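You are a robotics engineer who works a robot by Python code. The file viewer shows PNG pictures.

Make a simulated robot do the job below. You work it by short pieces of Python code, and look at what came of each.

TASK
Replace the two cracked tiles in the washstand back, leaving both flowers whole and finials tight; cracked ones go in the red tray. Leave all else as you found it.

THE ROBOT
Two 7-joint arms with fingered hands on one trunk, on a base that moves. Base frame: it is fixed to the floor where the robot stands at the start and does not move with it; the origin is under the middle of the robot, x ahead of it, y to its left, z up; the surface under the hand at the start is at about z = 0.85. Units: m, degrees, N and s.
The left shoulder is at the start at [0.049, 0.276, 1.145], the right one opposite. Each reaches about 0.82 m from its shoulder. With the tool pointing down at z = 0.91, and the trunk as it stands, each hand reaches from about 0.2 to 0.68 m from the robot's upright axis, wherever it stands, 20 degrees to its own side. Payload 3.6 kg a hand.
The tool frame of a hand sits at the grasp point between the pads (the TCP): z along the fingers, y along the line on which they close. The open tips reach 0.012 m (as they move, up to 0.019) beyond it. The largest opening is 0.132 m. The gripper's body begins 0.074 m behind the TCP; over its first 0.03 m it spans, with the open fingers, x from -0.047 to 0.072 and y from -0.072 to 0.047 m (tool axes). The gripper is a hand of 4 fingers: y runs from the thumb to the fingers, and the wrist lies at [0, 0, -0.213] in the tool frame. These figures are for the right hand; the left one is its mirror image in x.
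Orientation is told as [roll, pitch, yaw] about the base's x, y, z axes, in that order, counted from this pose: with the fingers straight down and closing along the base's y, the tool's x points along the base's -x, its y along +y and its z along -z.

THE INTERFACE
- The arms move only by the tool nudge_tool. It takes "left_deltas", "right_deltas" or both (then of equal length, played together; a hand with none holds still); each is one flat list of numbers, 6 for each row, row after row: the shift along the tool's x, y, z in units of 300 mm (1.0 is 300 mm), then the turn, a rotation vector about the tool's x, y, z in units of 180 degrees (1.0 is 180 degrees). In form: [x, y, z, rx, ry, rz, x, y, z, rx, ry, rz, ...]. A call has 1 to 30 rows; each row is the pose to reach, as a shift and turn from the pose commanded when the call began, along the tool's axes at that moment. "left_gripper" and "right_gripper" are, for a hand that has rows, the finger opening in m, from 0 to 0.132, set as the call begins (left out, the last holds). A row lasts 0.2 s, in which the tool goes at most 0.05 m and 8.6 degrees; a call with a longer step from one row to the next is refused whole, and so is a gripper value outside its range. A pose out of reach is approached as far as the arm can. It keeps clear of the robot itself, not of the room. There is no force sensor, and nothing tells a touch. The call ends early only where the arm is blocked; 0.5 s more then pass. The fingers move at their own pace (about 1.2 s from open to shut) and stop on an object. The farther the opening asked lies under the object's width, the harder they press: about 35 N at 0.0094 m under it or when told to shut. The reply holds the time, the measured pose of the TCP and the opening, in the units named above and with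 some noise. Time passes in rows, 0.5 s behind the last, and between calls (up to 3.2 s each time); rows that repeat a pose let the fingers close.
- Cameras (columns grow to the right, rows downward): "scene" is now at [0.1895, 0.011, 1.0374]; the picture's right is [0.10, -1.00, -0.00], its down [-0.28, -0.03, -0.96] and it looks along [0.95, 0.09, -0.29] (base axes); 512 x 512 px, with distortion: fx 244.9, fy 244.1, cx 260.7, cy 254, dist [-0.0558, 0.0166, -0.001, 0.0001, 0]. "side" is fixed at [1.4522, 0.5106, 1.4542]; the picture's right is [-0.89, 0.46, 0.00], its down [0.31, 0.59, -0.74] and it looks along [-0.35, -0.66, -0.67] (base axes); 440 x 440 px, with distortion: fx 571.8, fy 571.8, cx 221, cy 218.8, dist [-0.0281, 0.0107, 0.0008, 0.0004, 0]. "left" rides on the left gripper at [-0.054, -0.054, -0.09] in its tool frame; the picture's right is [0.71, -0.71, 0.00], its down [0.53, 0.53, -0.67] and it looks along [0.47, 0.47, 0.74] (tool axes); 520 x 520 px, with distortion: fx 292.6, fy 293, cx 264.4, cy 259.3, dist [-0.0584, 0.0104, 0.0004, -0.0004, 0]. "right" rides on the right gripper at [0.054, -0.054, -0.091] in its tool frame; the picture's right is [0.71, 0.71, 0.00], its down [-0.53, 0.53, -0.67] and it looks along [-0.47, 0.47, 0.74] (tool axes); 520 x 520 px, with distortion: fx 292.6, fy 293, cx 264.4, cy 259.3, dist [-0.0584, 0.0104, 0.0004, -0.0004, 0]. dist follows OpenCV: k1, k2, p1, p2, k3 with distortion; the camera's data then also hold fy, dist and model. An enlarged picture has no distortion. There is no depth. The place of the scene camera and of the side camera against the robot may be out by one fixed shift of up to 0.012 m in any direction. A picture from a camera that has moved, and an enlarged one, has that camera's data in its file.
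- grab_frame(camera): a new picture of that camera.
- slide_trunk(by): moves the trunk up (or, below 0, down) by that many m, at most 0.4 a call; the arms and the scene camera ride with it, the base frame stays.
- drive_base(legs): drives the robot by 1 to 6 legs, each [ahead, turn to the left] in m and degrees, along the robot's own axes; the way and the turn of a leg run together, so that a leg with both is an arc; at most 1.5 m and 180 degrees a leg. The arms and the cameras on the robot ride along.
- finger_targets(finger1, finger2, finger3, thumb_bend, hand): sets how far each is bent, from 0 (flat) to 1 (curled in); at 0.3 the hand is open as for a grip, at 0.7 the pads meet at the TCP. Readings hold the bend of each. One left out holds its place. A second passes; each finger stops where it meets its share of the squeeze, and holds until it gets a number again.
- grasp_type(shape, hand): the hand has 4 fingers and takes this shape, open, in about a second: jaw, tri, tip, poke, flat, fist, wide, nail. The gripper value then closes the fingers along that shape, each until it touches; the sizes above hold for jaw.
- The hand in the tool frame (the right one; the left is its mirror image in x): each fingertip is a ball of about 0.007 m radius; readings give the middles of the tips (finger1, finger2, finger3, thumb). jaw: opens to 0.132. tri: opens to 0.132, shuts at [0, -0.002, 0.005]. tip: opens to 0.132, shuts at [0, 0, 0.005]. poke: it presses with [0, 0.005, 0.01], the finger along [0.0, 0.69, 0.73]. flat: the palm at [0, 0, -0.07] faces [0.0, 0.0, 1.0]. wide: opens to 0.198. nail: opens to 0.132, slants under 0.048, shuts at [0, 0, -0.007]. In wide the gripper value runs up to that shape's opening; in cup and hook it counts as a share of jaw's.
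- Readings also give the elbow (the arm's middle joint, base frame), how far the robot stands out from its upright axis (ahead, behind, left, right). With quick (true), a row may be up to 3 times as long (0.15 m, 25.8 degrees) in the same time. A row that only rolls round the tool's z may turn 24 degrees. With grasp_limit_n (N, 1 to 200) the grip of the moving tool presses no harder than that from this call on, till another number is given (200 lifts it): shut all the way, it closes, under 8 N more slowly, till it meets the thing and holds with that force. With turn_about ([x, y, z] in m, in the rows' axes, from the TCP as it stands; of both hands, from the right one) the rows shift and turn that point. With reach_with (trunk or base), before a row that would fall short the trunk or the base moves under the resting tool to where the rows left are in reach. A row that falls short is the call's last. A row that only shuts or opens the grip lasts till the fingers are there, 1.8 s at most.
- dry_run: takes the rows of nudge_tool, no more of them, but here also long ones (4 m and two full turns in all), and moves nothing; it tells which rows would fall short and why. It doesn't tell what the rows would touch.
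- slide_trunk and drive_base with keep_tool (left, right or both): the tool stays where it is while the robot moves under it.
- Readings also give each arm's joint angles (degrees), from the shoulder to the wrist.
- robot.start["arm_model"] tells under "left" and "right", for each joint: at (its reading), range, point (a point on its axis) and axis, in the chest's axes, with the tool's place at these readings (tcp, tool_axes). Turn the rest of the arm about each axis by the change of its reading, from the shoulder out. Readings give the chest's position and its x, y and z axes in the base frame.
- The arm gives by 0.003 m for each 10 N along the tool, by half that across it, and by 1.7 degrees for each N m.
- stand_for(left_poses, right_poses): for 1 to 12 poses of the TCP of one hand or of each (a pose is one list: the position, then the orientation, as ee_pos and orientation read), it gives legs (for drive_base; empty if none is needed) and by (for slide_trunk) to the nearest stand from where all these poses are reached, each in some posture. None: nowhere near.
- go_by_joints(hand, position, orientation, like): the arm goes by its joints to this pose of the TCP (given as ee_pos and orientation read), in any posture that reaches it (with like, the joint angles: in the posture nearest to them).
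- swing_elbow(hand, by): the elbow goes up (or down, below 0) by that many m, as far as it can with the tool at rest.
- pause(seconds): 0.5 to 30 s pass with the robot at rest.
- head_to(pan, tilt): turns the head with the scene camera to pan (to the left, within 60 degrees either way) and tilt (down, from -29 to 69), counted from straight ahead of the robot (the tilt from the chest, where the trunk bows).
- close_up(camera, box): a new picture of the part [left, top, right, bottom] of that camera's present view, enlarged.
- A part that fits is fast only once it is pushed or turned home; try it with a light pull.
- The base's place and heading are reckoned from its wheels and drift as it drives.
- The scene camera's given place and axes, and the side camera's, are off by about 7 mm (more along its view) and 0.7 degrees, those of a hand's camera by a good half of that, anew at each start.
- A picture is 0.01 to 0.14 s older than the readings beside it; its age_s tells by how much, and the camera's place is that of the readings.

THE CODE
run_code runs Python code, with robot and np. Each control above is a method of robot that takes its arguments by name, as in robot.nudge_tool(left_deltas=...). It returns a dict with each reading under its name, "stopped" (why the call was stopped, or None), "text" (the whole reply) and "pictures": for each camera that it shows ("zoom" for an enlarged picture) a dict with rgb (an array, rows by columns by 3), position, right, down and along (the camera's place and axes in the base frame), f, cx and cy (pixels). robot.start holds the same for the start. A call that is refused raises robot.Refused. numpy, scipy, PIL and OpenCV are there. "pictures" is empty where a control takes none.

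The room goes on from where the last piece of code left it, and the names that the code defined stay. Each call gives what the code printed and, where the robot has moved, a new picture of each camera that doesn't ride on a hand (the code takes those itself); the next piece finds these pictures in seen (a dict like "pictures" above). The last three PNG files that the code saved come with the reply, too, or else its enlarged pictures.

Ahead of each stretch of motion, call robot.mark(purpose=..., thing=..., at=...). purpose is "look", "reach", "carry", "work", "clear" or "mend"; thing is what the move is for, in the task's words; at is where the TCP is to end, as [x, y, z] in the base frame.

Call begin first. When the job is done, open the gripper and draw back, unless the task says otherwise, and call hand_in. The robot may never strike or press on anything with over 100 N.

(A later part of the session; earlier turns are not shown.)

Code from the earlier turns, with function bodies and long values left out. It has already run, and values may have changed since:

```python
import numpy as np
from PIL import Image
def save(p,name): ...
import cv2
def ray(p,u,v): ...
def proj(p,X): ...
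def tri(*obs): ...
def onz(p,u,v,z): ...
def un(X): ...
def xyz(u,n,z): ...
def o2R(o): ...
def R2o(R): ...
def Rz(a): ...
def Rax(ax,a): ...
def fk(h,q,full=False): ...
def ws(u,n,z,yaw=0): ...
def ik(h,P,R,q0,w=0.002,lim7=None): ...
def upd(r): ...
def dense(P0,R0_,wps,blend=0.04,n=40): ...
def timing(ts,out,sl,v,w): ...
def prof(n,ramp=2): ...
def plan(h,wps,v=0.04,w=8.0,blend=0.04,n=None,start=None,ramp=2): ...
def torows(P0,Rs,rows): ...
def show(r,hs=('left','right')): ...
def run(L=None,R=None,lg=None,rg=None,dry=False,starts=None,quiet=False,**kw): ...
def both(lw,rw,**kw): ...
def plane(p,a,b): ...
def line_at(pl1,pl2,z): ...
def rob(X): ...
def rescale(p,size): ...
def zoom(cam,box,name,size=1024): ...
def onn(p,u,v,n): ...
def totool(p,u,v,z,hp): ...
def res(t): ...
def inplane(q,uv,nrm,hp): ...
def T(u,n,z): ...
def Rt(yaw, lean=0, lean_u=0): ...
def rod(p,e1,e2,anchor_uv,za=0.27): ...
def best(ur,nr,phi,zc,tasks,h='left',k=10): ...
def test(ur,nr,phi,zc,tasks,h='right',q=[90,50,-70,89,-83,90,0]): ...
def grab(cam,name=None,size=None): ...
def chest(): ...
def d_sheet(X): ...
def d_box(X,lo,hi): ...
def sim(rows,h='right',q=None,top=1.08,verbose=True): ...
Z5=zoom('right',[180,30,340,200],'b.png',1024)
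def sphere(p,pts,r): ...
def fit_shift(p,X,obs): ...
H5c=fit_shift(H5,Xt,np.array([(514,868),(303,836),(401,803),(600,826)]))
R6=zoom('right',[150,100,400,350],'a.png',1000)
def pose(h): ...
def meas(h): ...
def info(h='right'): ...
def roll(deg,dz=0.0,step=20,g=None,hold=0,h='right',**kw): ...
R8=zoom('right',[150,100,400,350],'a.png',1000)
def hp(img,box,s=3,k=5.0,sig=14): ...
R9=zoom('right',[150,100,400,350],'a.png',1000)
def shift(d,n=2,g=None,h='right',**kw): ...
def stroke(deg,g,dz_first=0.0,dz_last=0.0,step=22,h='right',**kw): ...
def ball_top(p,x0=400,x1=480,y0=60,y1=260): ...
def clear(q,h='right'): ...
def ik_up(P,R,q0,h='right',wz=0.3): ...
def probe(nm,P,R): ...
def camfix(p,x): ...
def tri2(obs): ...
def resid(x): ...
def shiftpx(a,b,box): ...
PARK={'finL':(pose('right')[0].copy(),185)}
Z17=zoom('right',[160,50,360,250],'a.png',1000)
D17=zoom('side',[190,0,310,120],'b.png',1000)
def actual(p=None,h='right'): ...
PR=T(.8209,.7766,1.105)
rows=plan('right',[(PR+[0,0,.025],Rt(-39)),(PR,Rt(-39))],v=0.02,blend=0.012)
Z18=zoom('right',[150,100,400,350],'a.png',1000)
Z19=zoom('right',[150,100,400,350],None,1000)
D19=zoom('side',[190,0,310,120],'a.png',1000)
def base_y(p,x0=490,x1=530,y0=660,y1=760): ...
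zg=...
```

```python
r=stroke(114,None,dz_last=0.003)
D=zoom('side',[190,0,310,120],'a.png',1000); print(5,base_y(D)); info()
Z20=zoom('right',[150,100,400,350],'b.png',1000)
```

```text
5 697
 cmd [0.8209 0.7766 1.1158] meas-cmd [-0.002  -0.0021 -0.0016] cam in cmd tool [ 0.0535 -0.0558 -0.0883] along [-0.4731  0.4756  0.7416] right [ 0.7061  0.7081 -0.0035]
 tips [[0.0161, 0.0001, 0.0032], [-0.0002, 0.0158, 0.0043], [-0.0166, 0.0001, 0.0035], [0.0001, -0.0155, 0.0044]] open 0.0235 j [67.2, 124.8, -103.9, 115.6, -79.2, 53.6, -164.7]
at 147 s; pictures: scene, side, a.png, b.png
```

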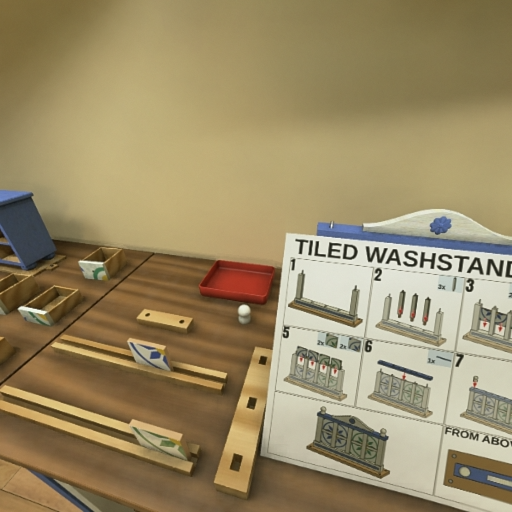

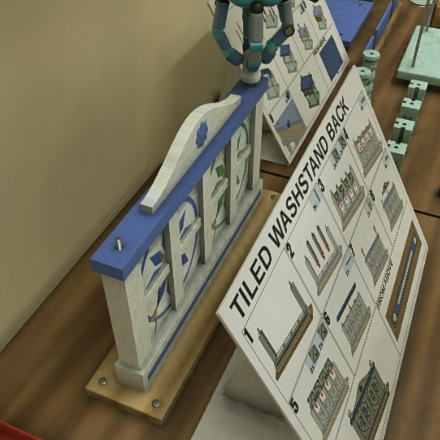

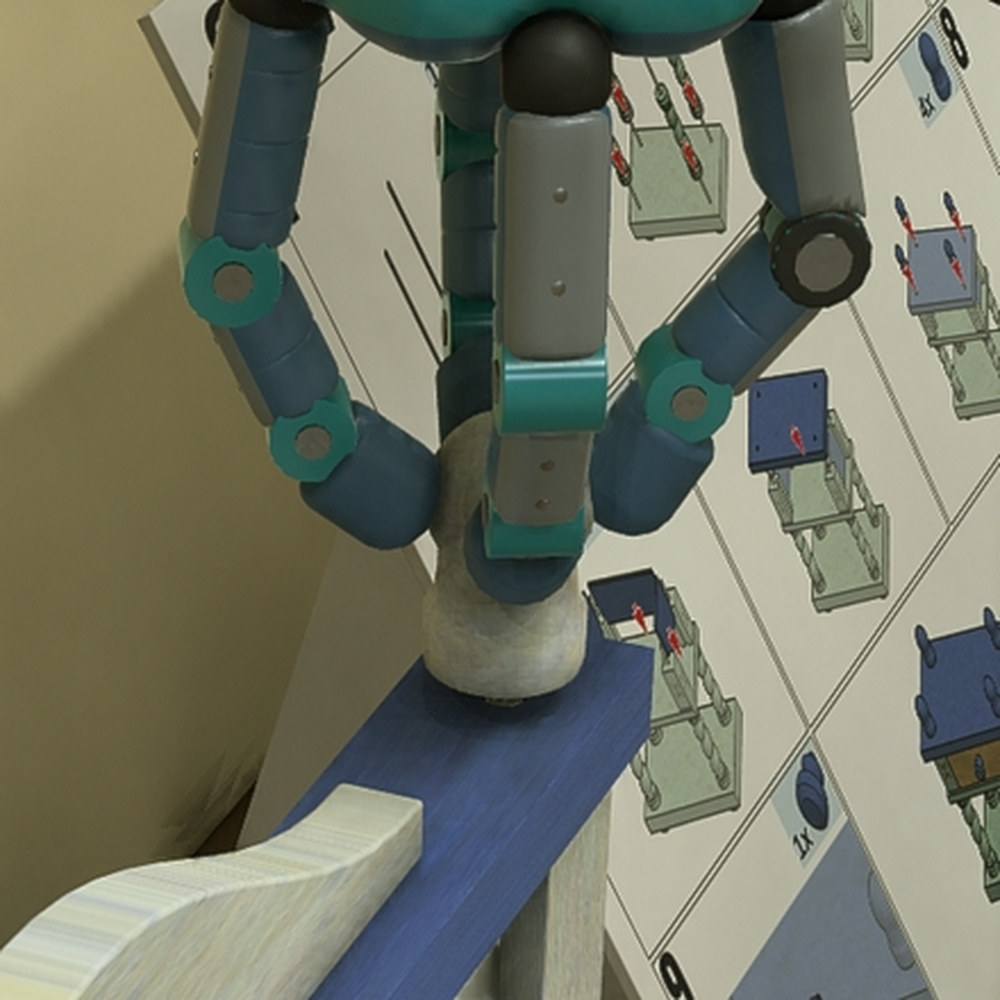

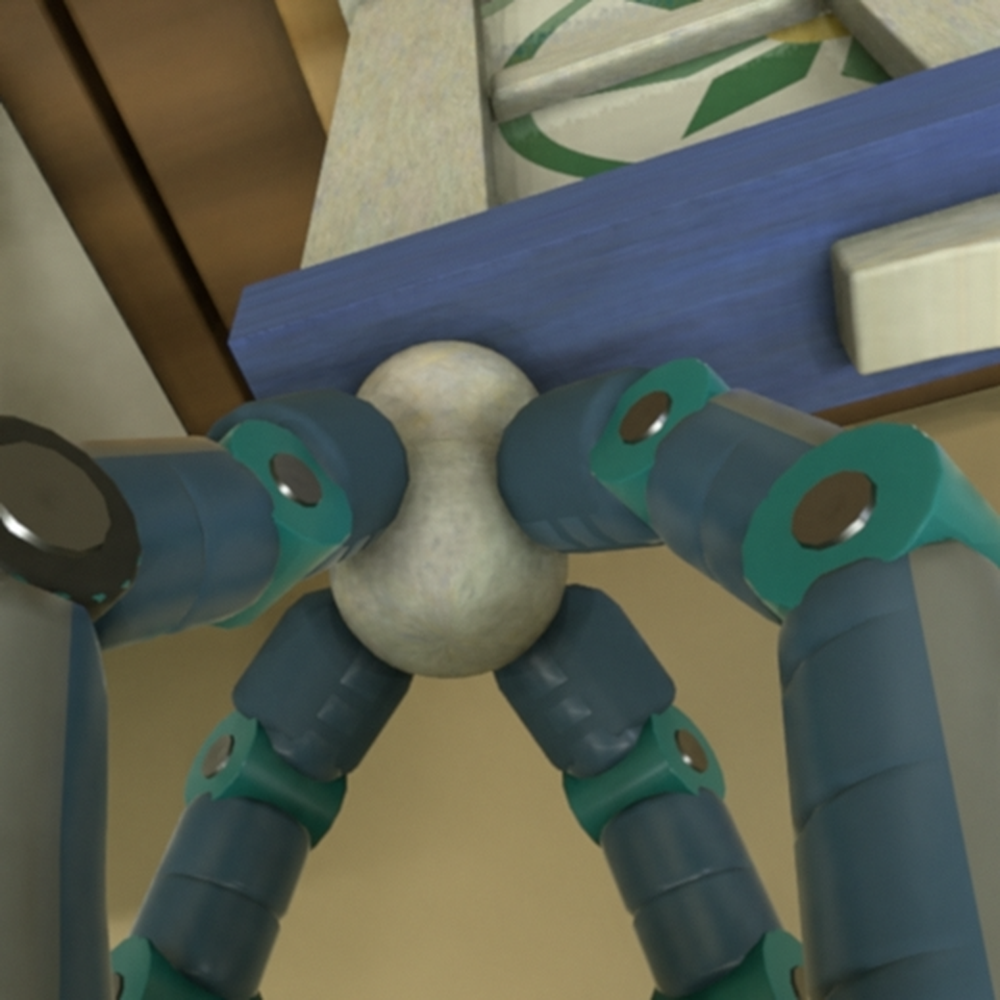

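```python
PRf=pose('right')[0].copy(); print(R2o(pose('right')[1])[2]+50.2)
PB=T(1.243,.748,.8845)
robot.mark(purpose='carry',thing='right finial',at=list(PB))
r=shift([0,0,0.016],3)
D=zoom('side',[190,0,310,120],'a.png',1000); info()
rows=plan('right',[(PRf+[0,0,0.06],Rt(292)),(T(.93,.78,1.195),Rt(270)),(T(1.12,.78,1.195),Rt(230)),(T(1.243,.76,1.14),Rt(190)),(T(1.243,.748,1.0),Rt(145)),(PB+[0,0,.03],Rt(135)),(PB+[0,0,.004],Rt(135))],v=[0.03,.045,.045,.045,.04,.035,.015],blend=[0.03,.06,.06,.05,.03,.01])
print(len(rows)); sim(rows,top=1.08)
```

```text
-62.99999999999997
 cmd [0.8209 0.7766 1.1318] meas-cmd [-0.002  -0.0015 -0.0001] cam in cmd tool [ 0.053  -0.0557 -0.0897] along [-0.4742  0.4721  0.7432] right [ 0.7022  0.7118 -0.0041]
 tips [[0.016, 0.0, 0.0049], [-0.0002, 0.0158, 0.0043], [-0.0171, 0.0004, 0.0041], [0.0001, -0.0162, 0.0049]] open 0.023 j [69.6, 127.0, -102.6, 116.2, -78.2, 57.4, -165.4]
26
end q [ 61.  41. -94.  69. -97.  54.  43.] elbow [1.0132 0.7093 1.2731] {'reach': (-0.0, 25), 'ang': (-0.0, 25), 'jmargin': (7.376, 0), 'fore-frame': (0.021, 25)}
at 149 s; pictures: scene, side, a.png
```

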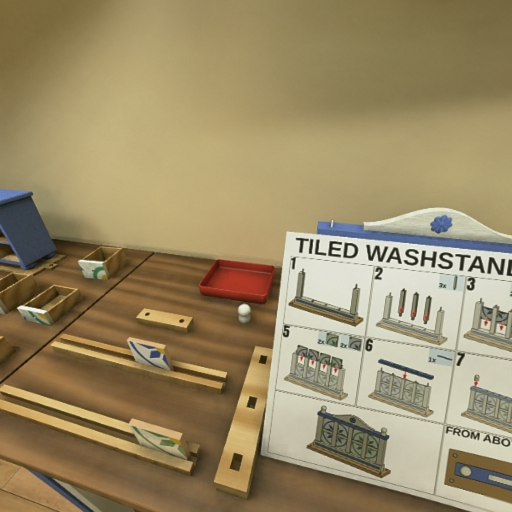

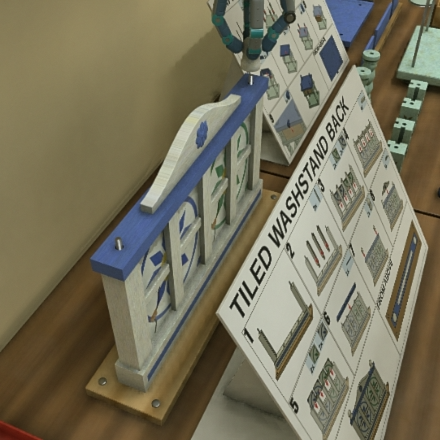

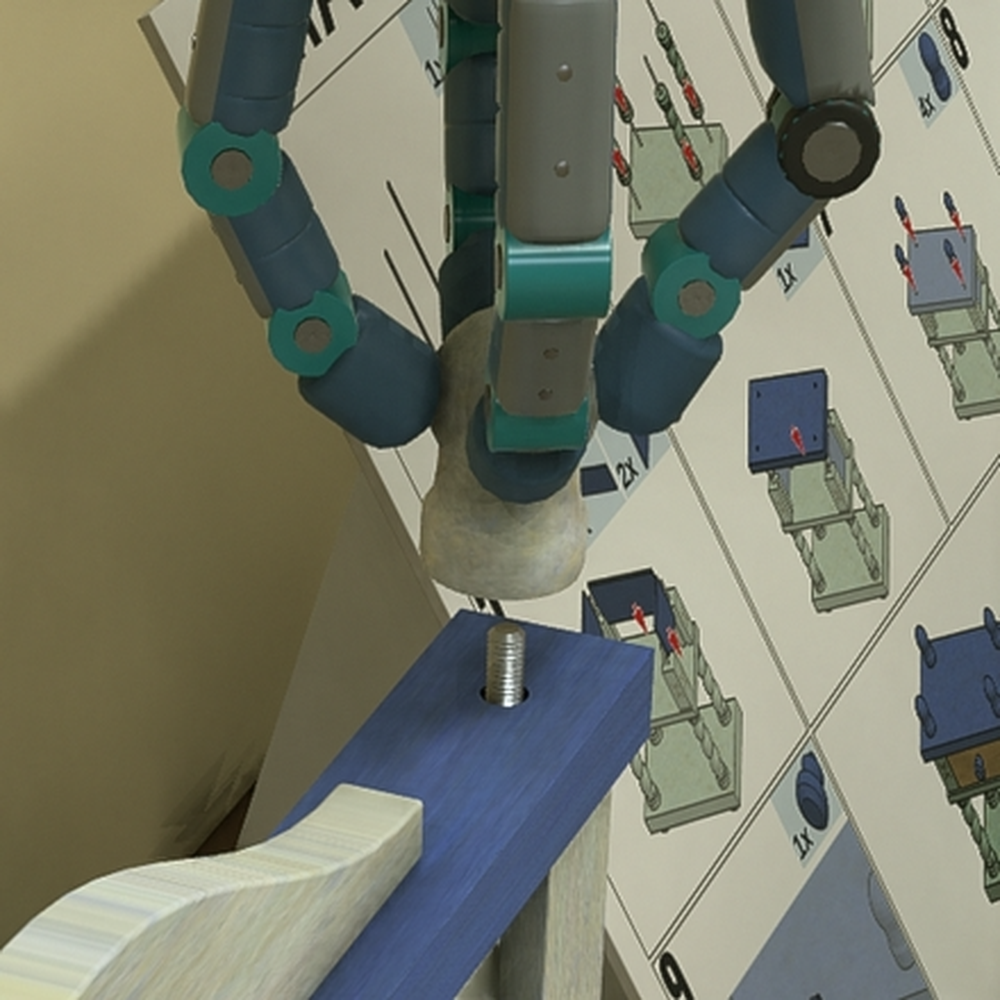

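```python
PB=T(1.246,.748,.8825)
rows=plan('right',[(PRf+[0,0,0.06],Rt(292)),(T(.93,.78,1.195),Rt(270)),(T(1.12,.78,1.195),Rt(230)),(T(1.258,.76,1.15),Rt(185)),(T(1.252,.75,1.0),Rt(142)),(PB+[0,0,.025],Rt(135)),(PB,Rt(135))],v=[0.03,.045,.045,.045,.04,.035,.01],blend=[0.03,.06,.06,.05,.03,.01])
print(len(rows)); sim(rows,top=1.08)
r=run(R=rows); info(); print(un(actual()[0]))
H21=zoom('scene',[215,255,305,345],'a.png',1000)
R21=grab('right','b.png',1040)
```

```text
28
end q [ 61.  40. -94.  67. -97.  54.  42.] elbow [1.0177 0.7061 1.2684] {'reach': (-0.0, 27), 'ang': (-0.0, 27), 'jmargin': (7.357, 0), 'fore-sheet': (0.039, 27), 'fore-frame': (0.018, 27)}
t 154.7 stopped None
right unz [1.2457 0.7473 0.8852] ori [-0.5  0.2 84.7] open 0.0228 jaw bend [0.65, 0.65, 0.64, 0.63] q [61.7, 40.8, -95.0, 69.2, -97.1, 53.3, 43.7]
 cmd [1.246  0.748  0.8825] meas-cmd [-0.0003 -0.0007  0.0027] cam in cmd tool [ 0.0529 -0.052  -0.0934] along [-0.4701  0.467   0.749 ] right [0.7075 0.7067 0.0034]
 tips [[0.0156, 0.0004, 0.0037], [-0.0002, 0.0158, 0.0043], [-0.0159, -0.0001, 0.0035], [0.0001, -0.0162, 0.0049]] open 0.0228 j [61.7, 40.8, -95.0, 69.2, -97.1, 53.3, 43.7]
[1.2452 0.7463 0.8851]
at 155 s; pictures: scene, side, a.png, b.png
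```

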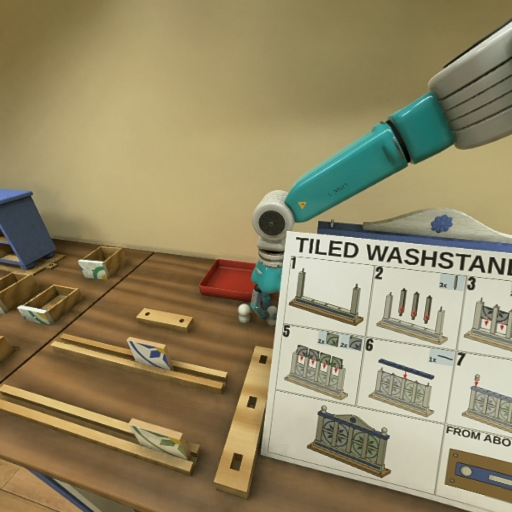

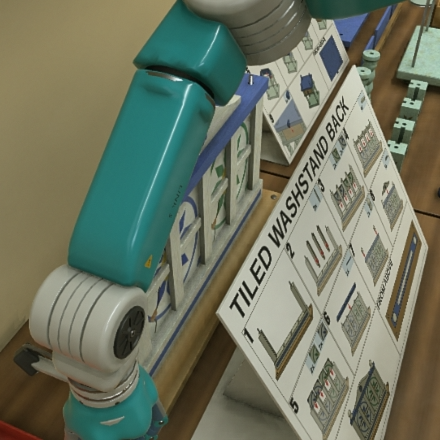

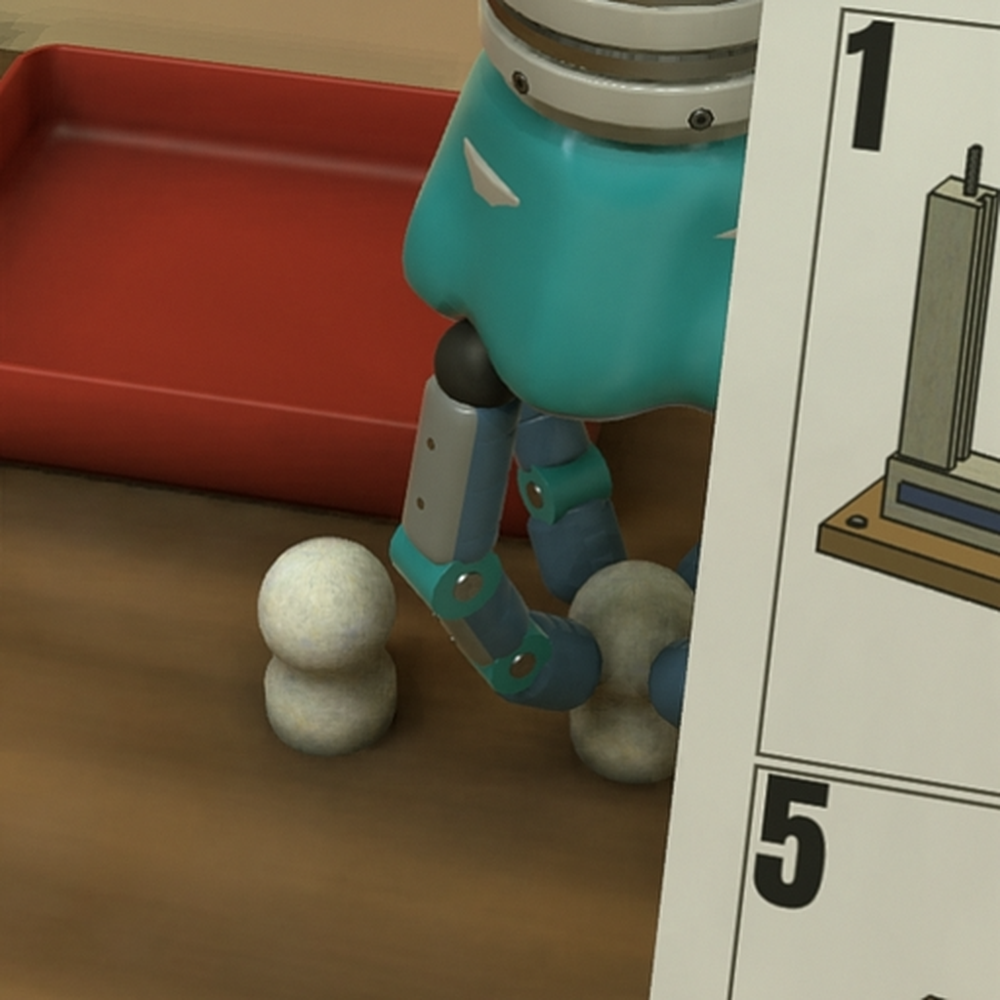

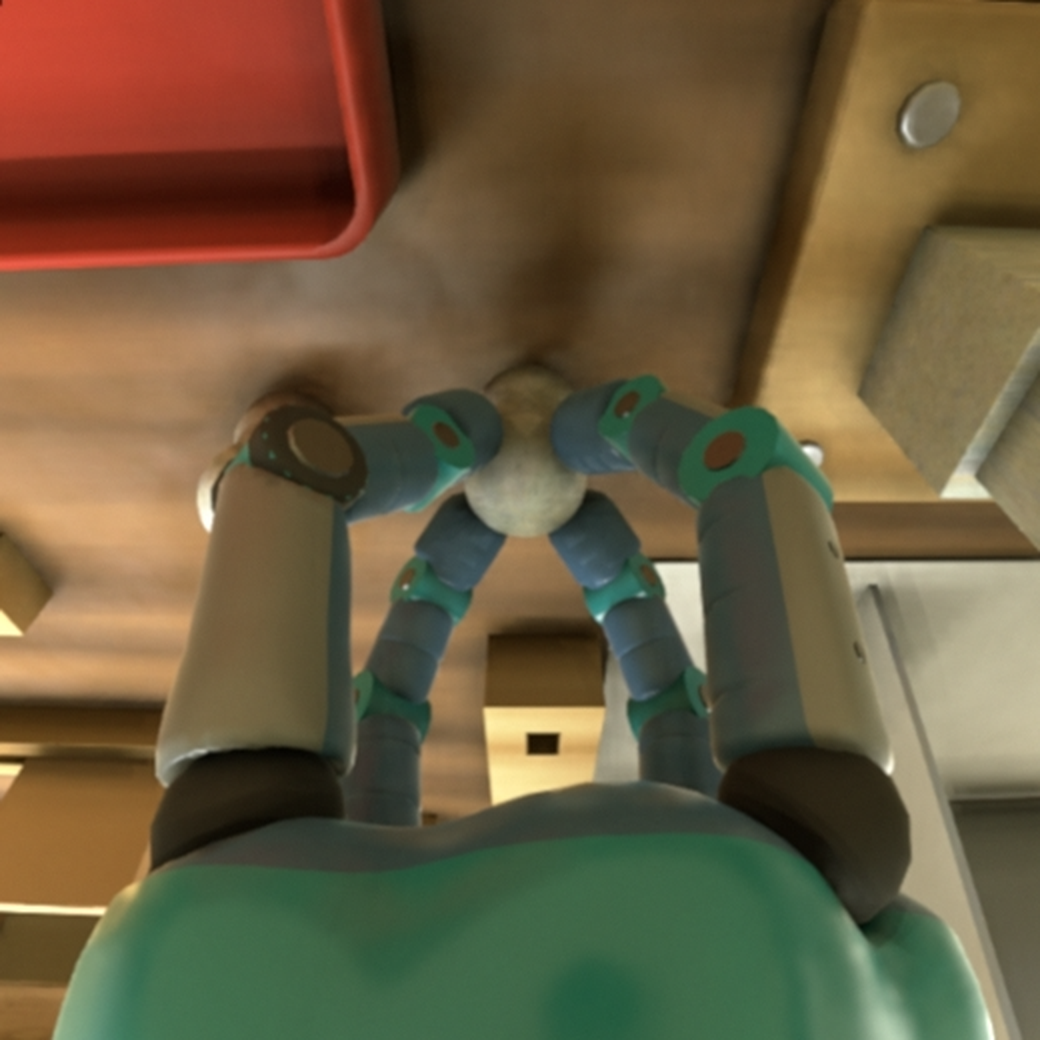

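```python
PARK['finR']=(pose('right')[0].copy(),135)
print('crest top',un(onn(H5c,1000,1036,0.777)),'rail top',un(onn(H5c,420,1135,0.777)))
AF=-0.6
P,R=pose('right')
PRail=T(.9868,.7773,1.0645)
rows=[(P,R)]+plan('right',[(P+T(.004,0,.06),Rt(135)),(T(1.262,.755,1.04),Rt(130)),(T(1.25,.77,1.16),Rt(112)),(T(1.10,.777,1.175),Rt(70)),(PRail+[0,0,.085],Rt(45+AF))],v=[0.025,.04,.045,.045,.04],w=8.4,blend=[0.02,.04,.05,.05])
print(len(rows)); sim(rows,top=1.08)
robot.mark(purpose='reach',thing='top rail',at=list(PRail))
r=run(R=rows[:8],rg=0.048,quiet=True)
r=run(R=rows[8:],rg=0.088); info()
R22=grab('right','a.png',1040)
H22=zoom('scene',[362,110,512,260],'b.png',1000)
D22=zoom('side',[100,0,300,200],'c.png',1000)
```

```text
crest top [0.9971 0.777  1.1228] rail top [1.1462 0.777  1.079 ]
19
end q [ 75. 106. -91. 119. -83.  68. 117.] elbow [0.7429 0.6626 1.468 ] {'reach': (-0.0, 18), 'ang': (-0.0, 18), 'jmargin': (24.599, 18), 'fore-frame': (0.018, 0)}
t 160.3 stopped None
right unz [0.9873 0.7773 1.1493] ori [ 0.1 -0.5 -5.9] open 0.0866 jaw bend [0.44, 0.43, 0.43, 0.45] q [75.0, 106.2, -91.6, 119.6, -83.1, 66.7, 116.6]
 cmd [0.9868 0.7773 1.1495] meas-cmd [ 0.0005  0.     -0.0002] cam in cmd tool [ 0.0547 -0.0523 -0.0894] along [-0.4794  0.4744  0.7383] right [0.7069 0.7073 0.0046]
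 tips [[0.0498, 0.0003, 0.0045], [-0.0003, 0.0505, 0.0049], [-0.0496, 0.0001, 0.0049], [0.0003, -0.0508, 0.005]] open 0.0866 j [75.0, 106.2, -91.6, 119.6, -83.1, 66.7, 116.6]
at 160 s; pictures: scene, side, a.png, b.png, c.png
```

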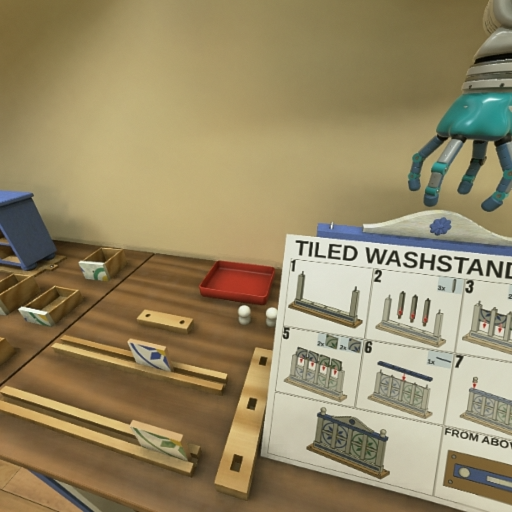

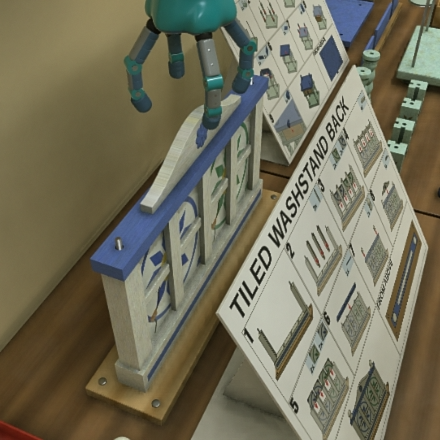

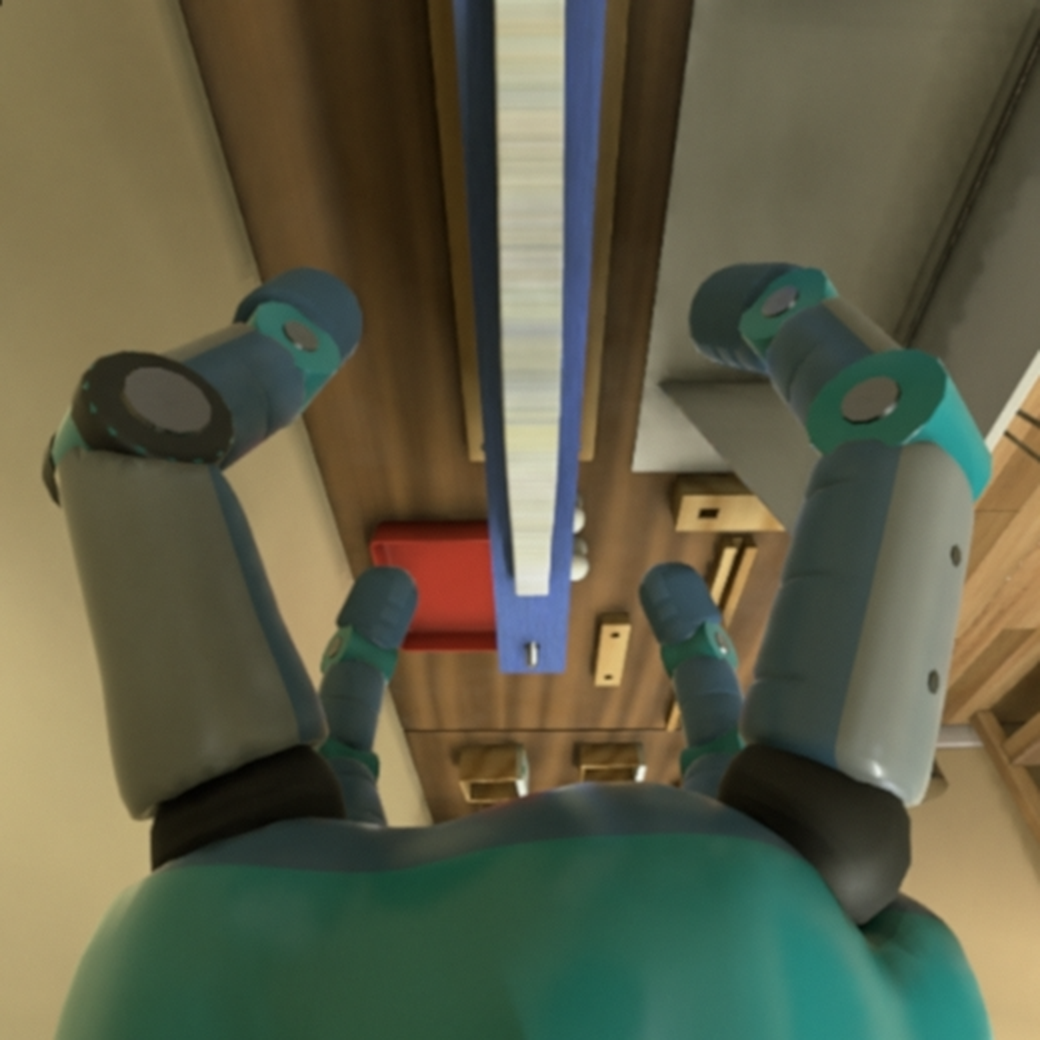

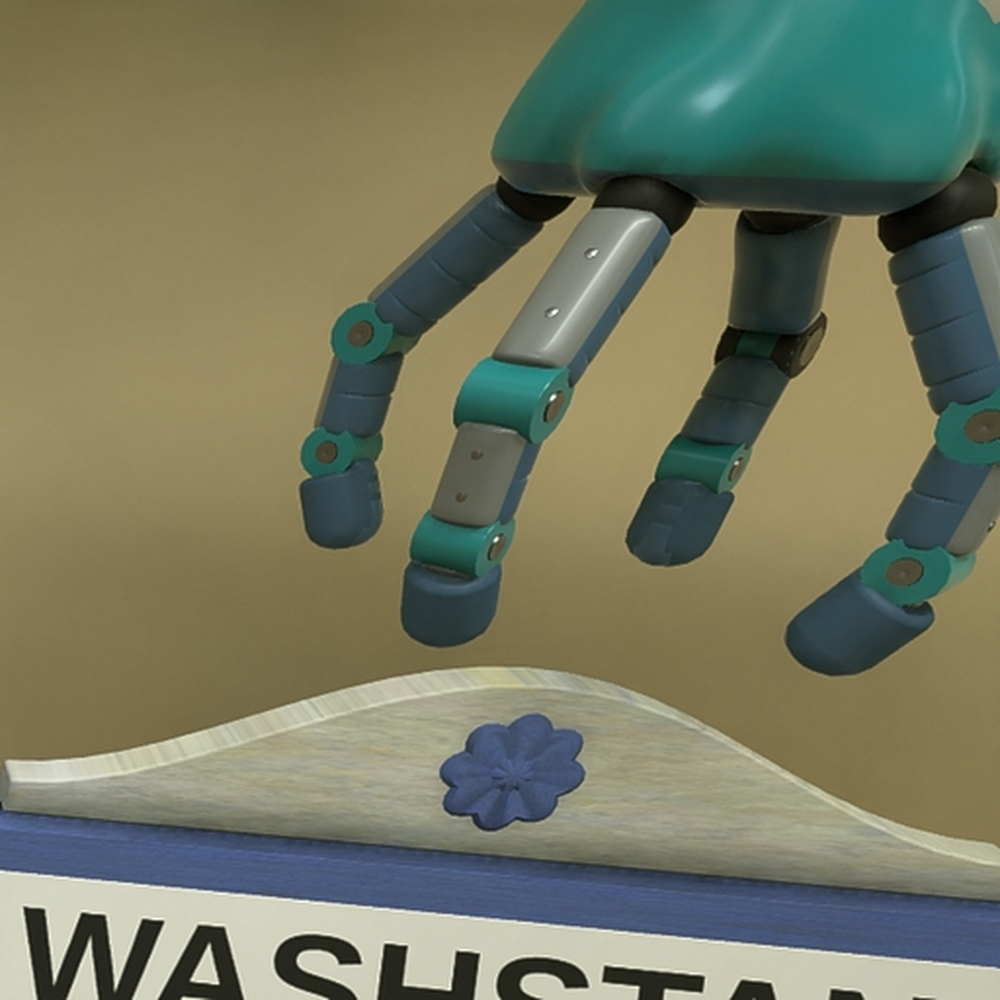

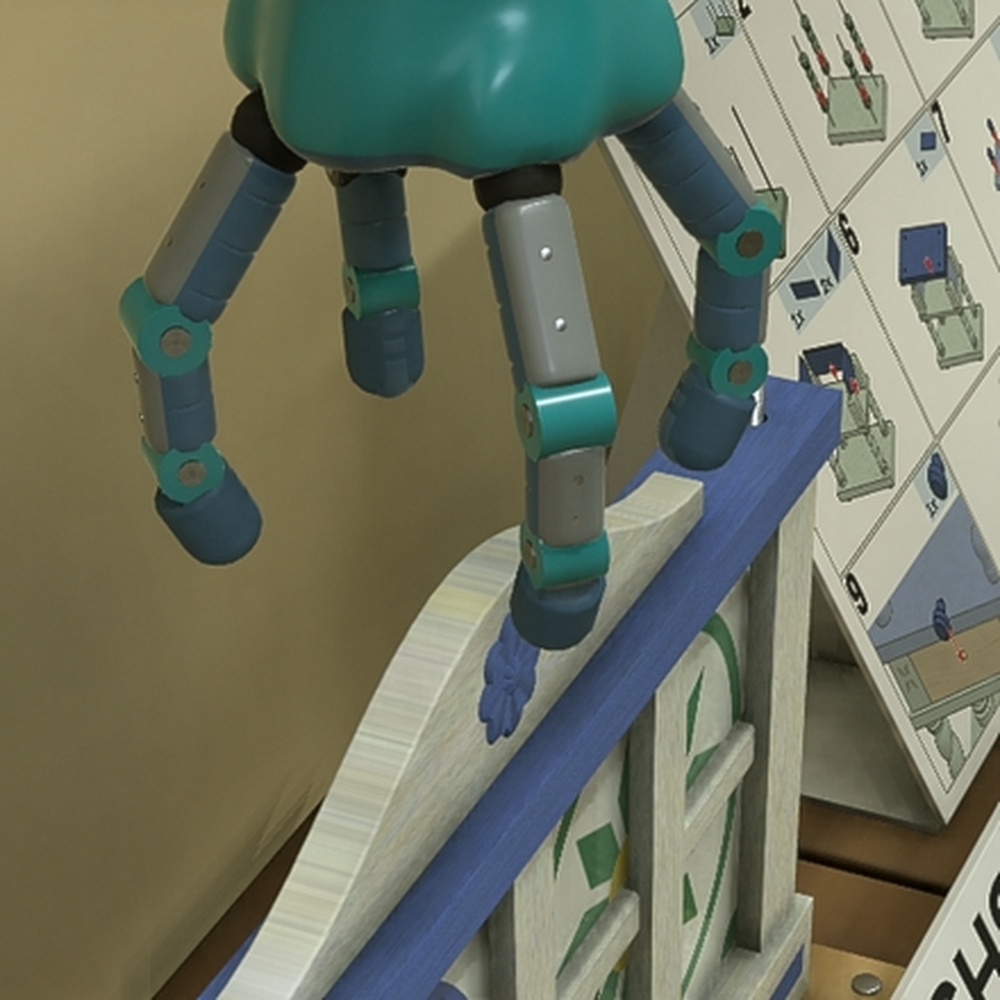

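```python
Z22=zoom('right',[220,280,310,370],'a.png',900)
X,e=tri2([(Z5,805,832),(R6,667,491),(R9,667,357),(R22,565,674)]); print(un(X),np.abs(e).max())
X,e=tri2([(R8,248,321),(R22,501,674)]); print(un(X),np.abs(e).max())
X,e=tri2([(Z17,420,421),(Z18,261,292),(Z20,229,342)]); print('R top',un(X),np.abs(e).max())
X,e=tri2([(Z17,425,380),(Z18,275,235),(Z20,243,287)]); print('R bottom',un(X),np.abs(e).max())
print('R8 back face',[un(onn(R8,*uv,0.7965)) for uv in [(248,321),(262,266)]])
```

```text
[1.1721 0.7612 1.0712] 0.0023265168304917694
[1.1751 0.7936 1.0689] 0.0004696866647125847
R top [0.7948 0.7592 1.0719] 0.0004741644419891994
R bottom [0.7946 0.759  1.0565] 0.00036290255366041056
R8 back face [array([1.1736, 0.7965, 1.0738]), array([1.1739, 0.7965, 1.0587])]
at 160 s; pictures: a.png
```

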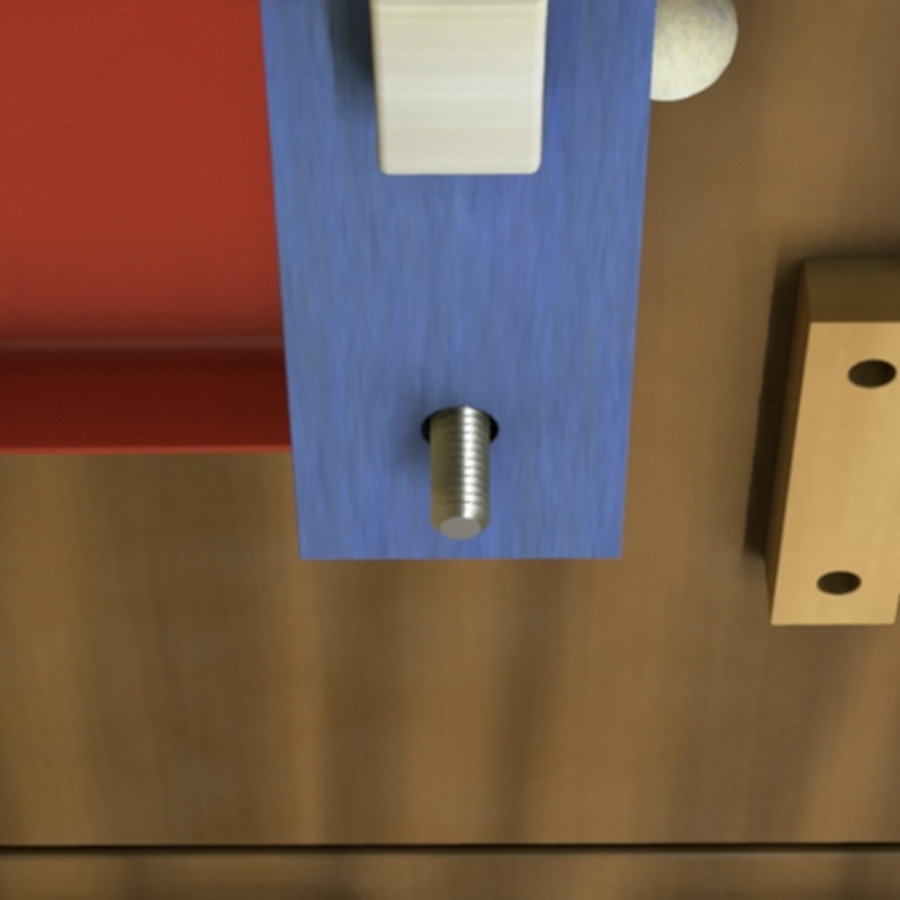

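```python
PRail=T(.985,.7768,1.0675); RRail=Rt(45+AF)
rows=plan('right',[(PRail,RRail)],v=0.022)
r=run(R=rows,quiet=True); info()
R23=grab('right',None,1040)
D23=zoom('side',[130,60,290,220],'b.png',1000)
r=run(R=[(PRail,RRail)]*3,rg=0.0,grasp_limit_n=200,quiet=True); info()
R24=grab('right','a.png',1040)
D24=zoom('side',[130,60,290,220],'c.png',1000)
D24L=zoom('side',[70,190,170,290],None,1000); D24R=zoom('side',[190,0,310,120],None,1000)
A24=actual(); print(un(A24[0]),R2o(A24[1]))
```

```text
cmd [0.985  0.7768 1.0675] meas-cmd [-0.001  -0.0016  0.    ] cam in cmd tool [ 0.0562 -0.0536 -0.0894] along [-0.4823  0.4694  0.7396] right [0.7015 0.7127 0.0053]
 tips [[0.0498, 0.0003, 0.0045], [-0.0003, 0.0505, 0.0049], [-0.0496, 0.0001, 0.0049], [0.0003, -0.0508, 0.005]] open 0.0866 j [65.7, 99.2, -95.8, 116.6, -91.5, 55.0, 120.8]
 cmd [0.985  0.7768 1.0675] meas-cmd [-0.0001 -0.0023 -0.0005] cam in cmd tool [ 0.0564 -0.0522 -0.0891] along [-0.4819  0.4702  0.7394] right [0.7026 0.7116 0.0054]
 tips [[0.0265, 0.0003, 0.0044], [-0.0001, 0.0268, 0.0038], [-0.03, -0.0003, 0.0036], [-0.0005, -0.0306, 0.0041]] open 0.0495 j [65.7, 99.1, -95.8, 116.7, -91.6, 54.9, 120.9]
[0.9854 0.7743 1.0668] [ 0.0196 -0.5601 -5.9337]
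at 164 s; pictures: scene, side, b.png, a.png, c.png
```

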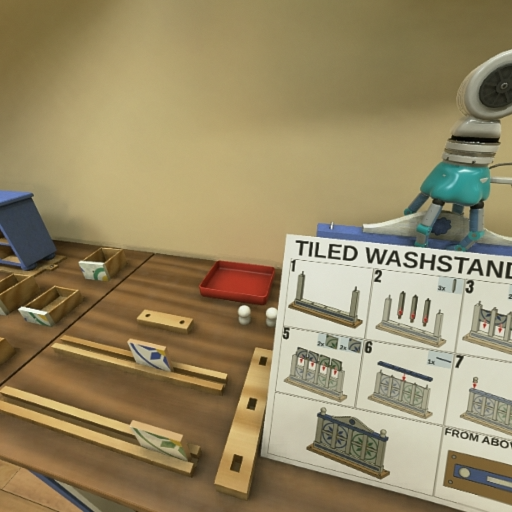

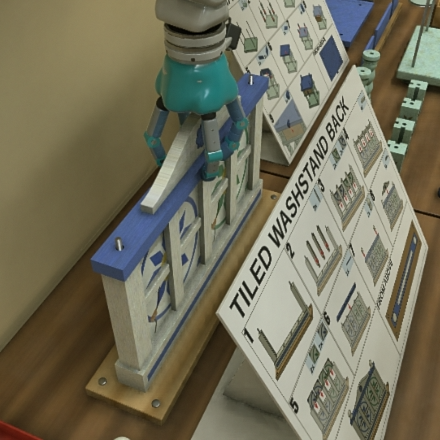

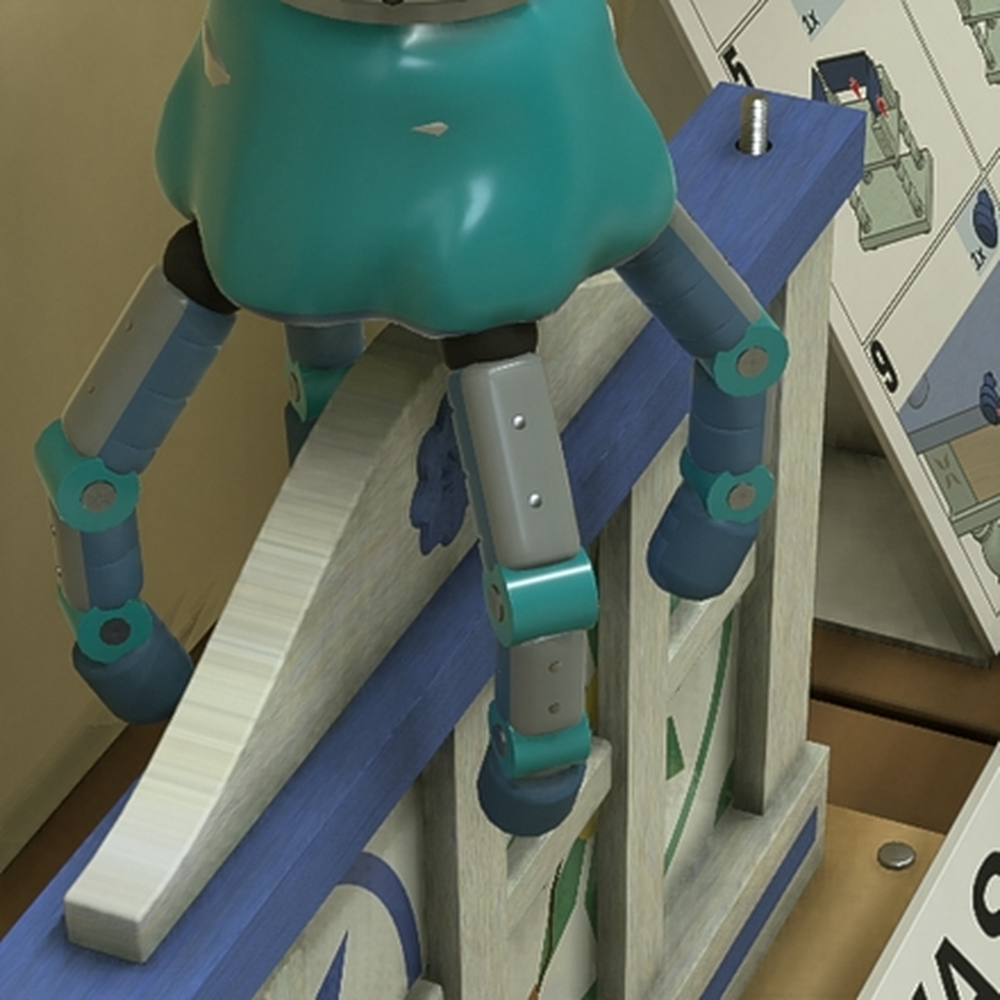

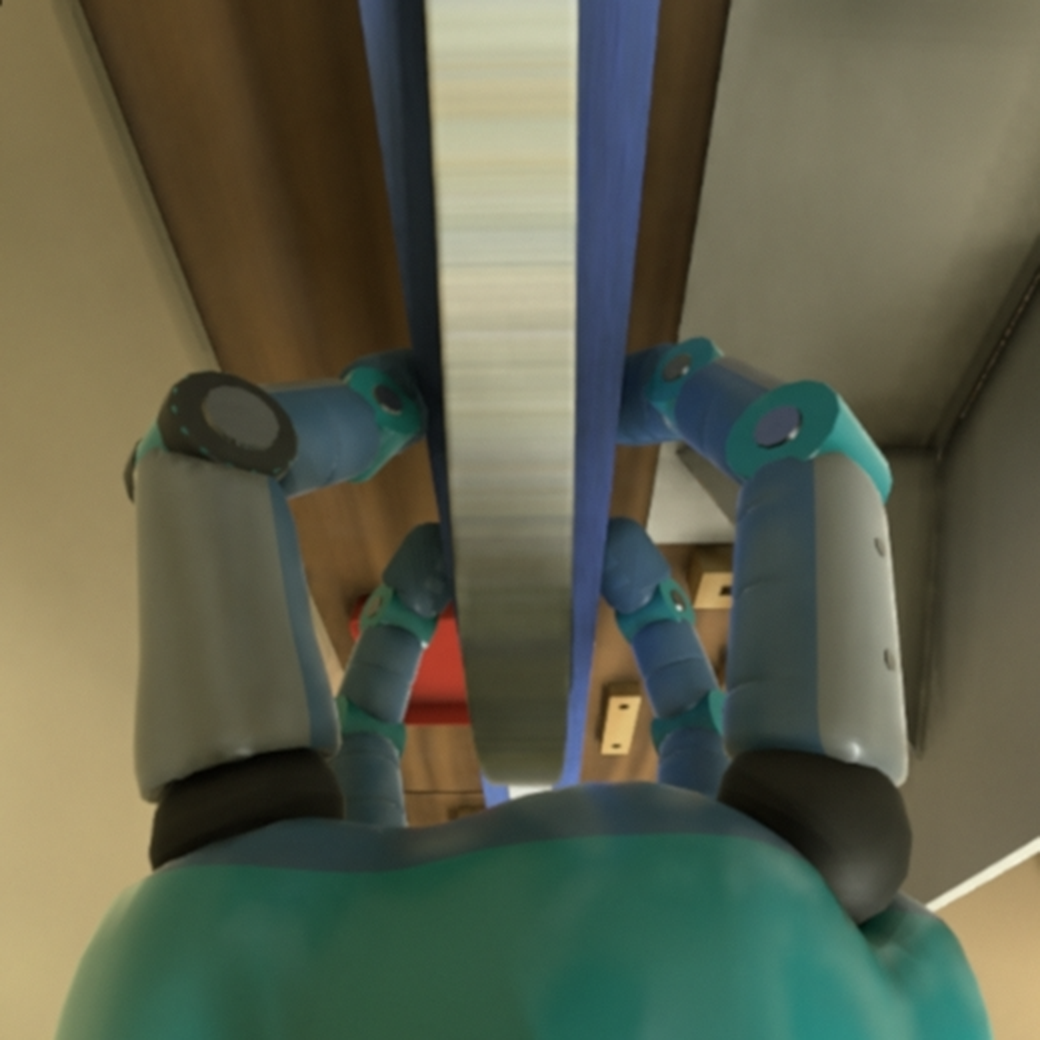

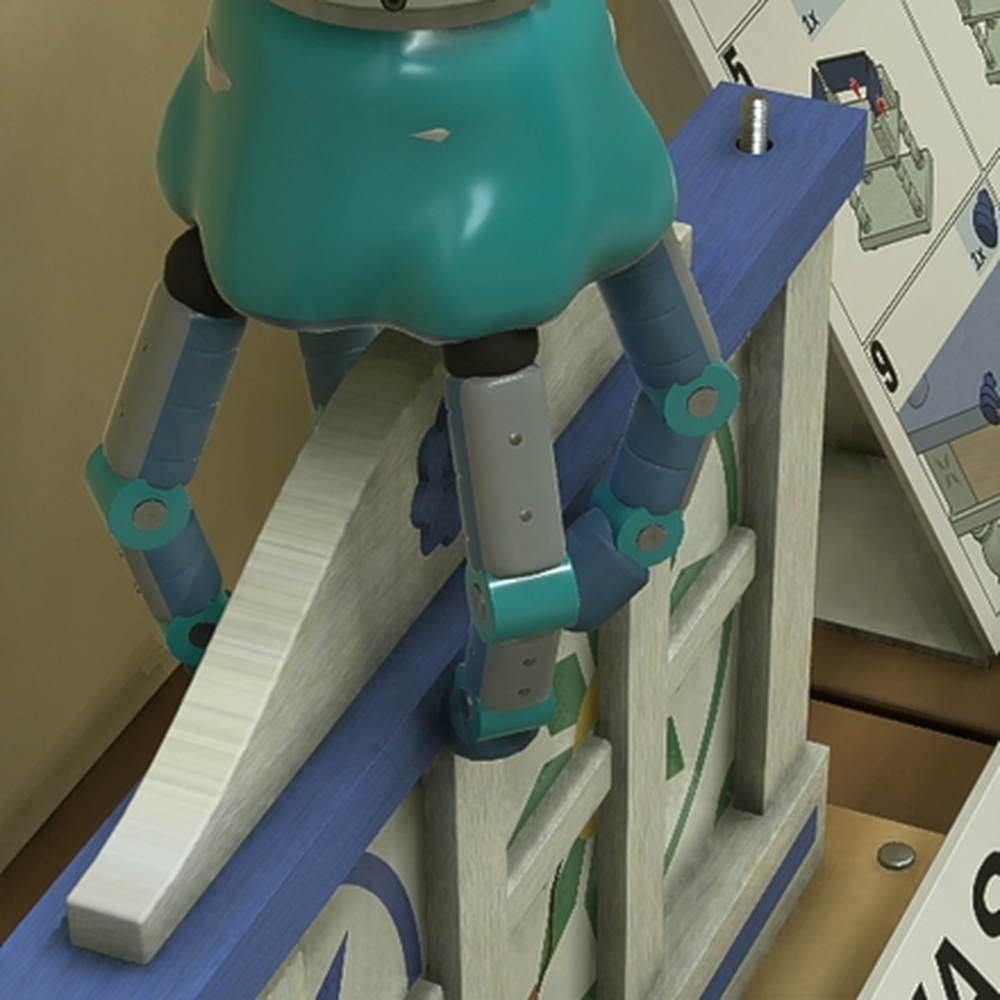

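```python
robot.mark(purpose='carry',thing='top rail',at=list(T(.985,.875,.862)))
r=shift([0,0,0.014],5); info()
D25=zoom('side',[80,50,300,300],'a.png',1200)
D25L=zoom('side',[70,190,170,290],'b.png',1000); D25R=zoom('side',[190,0,310,120],'c.png',1000)
```

```text
cmd [0.985  0.7768 1.0815] meas-cmd [-0.0022 -0.0004  0.0006] cam in cmd tool [ 0.0563 -0.0531 -0.0893] along [-0.4816  0.4699  0.7398] right [0.7021 0.7121 0.0047]
 tips [[0.0265, 0.0003, 0.0044], [-0.0001, 0.0268, 0.0038], [-0.03, -0.0003, 0.0036], [-0.0005, -0.0306, 0.0041]] open 0.0495 j [66.7, 100.6, -94.7, 117.4, -90.2, 56.8, 120.0]
at 166 s; pictures: scene, side, a.png, b.png, c.png
```

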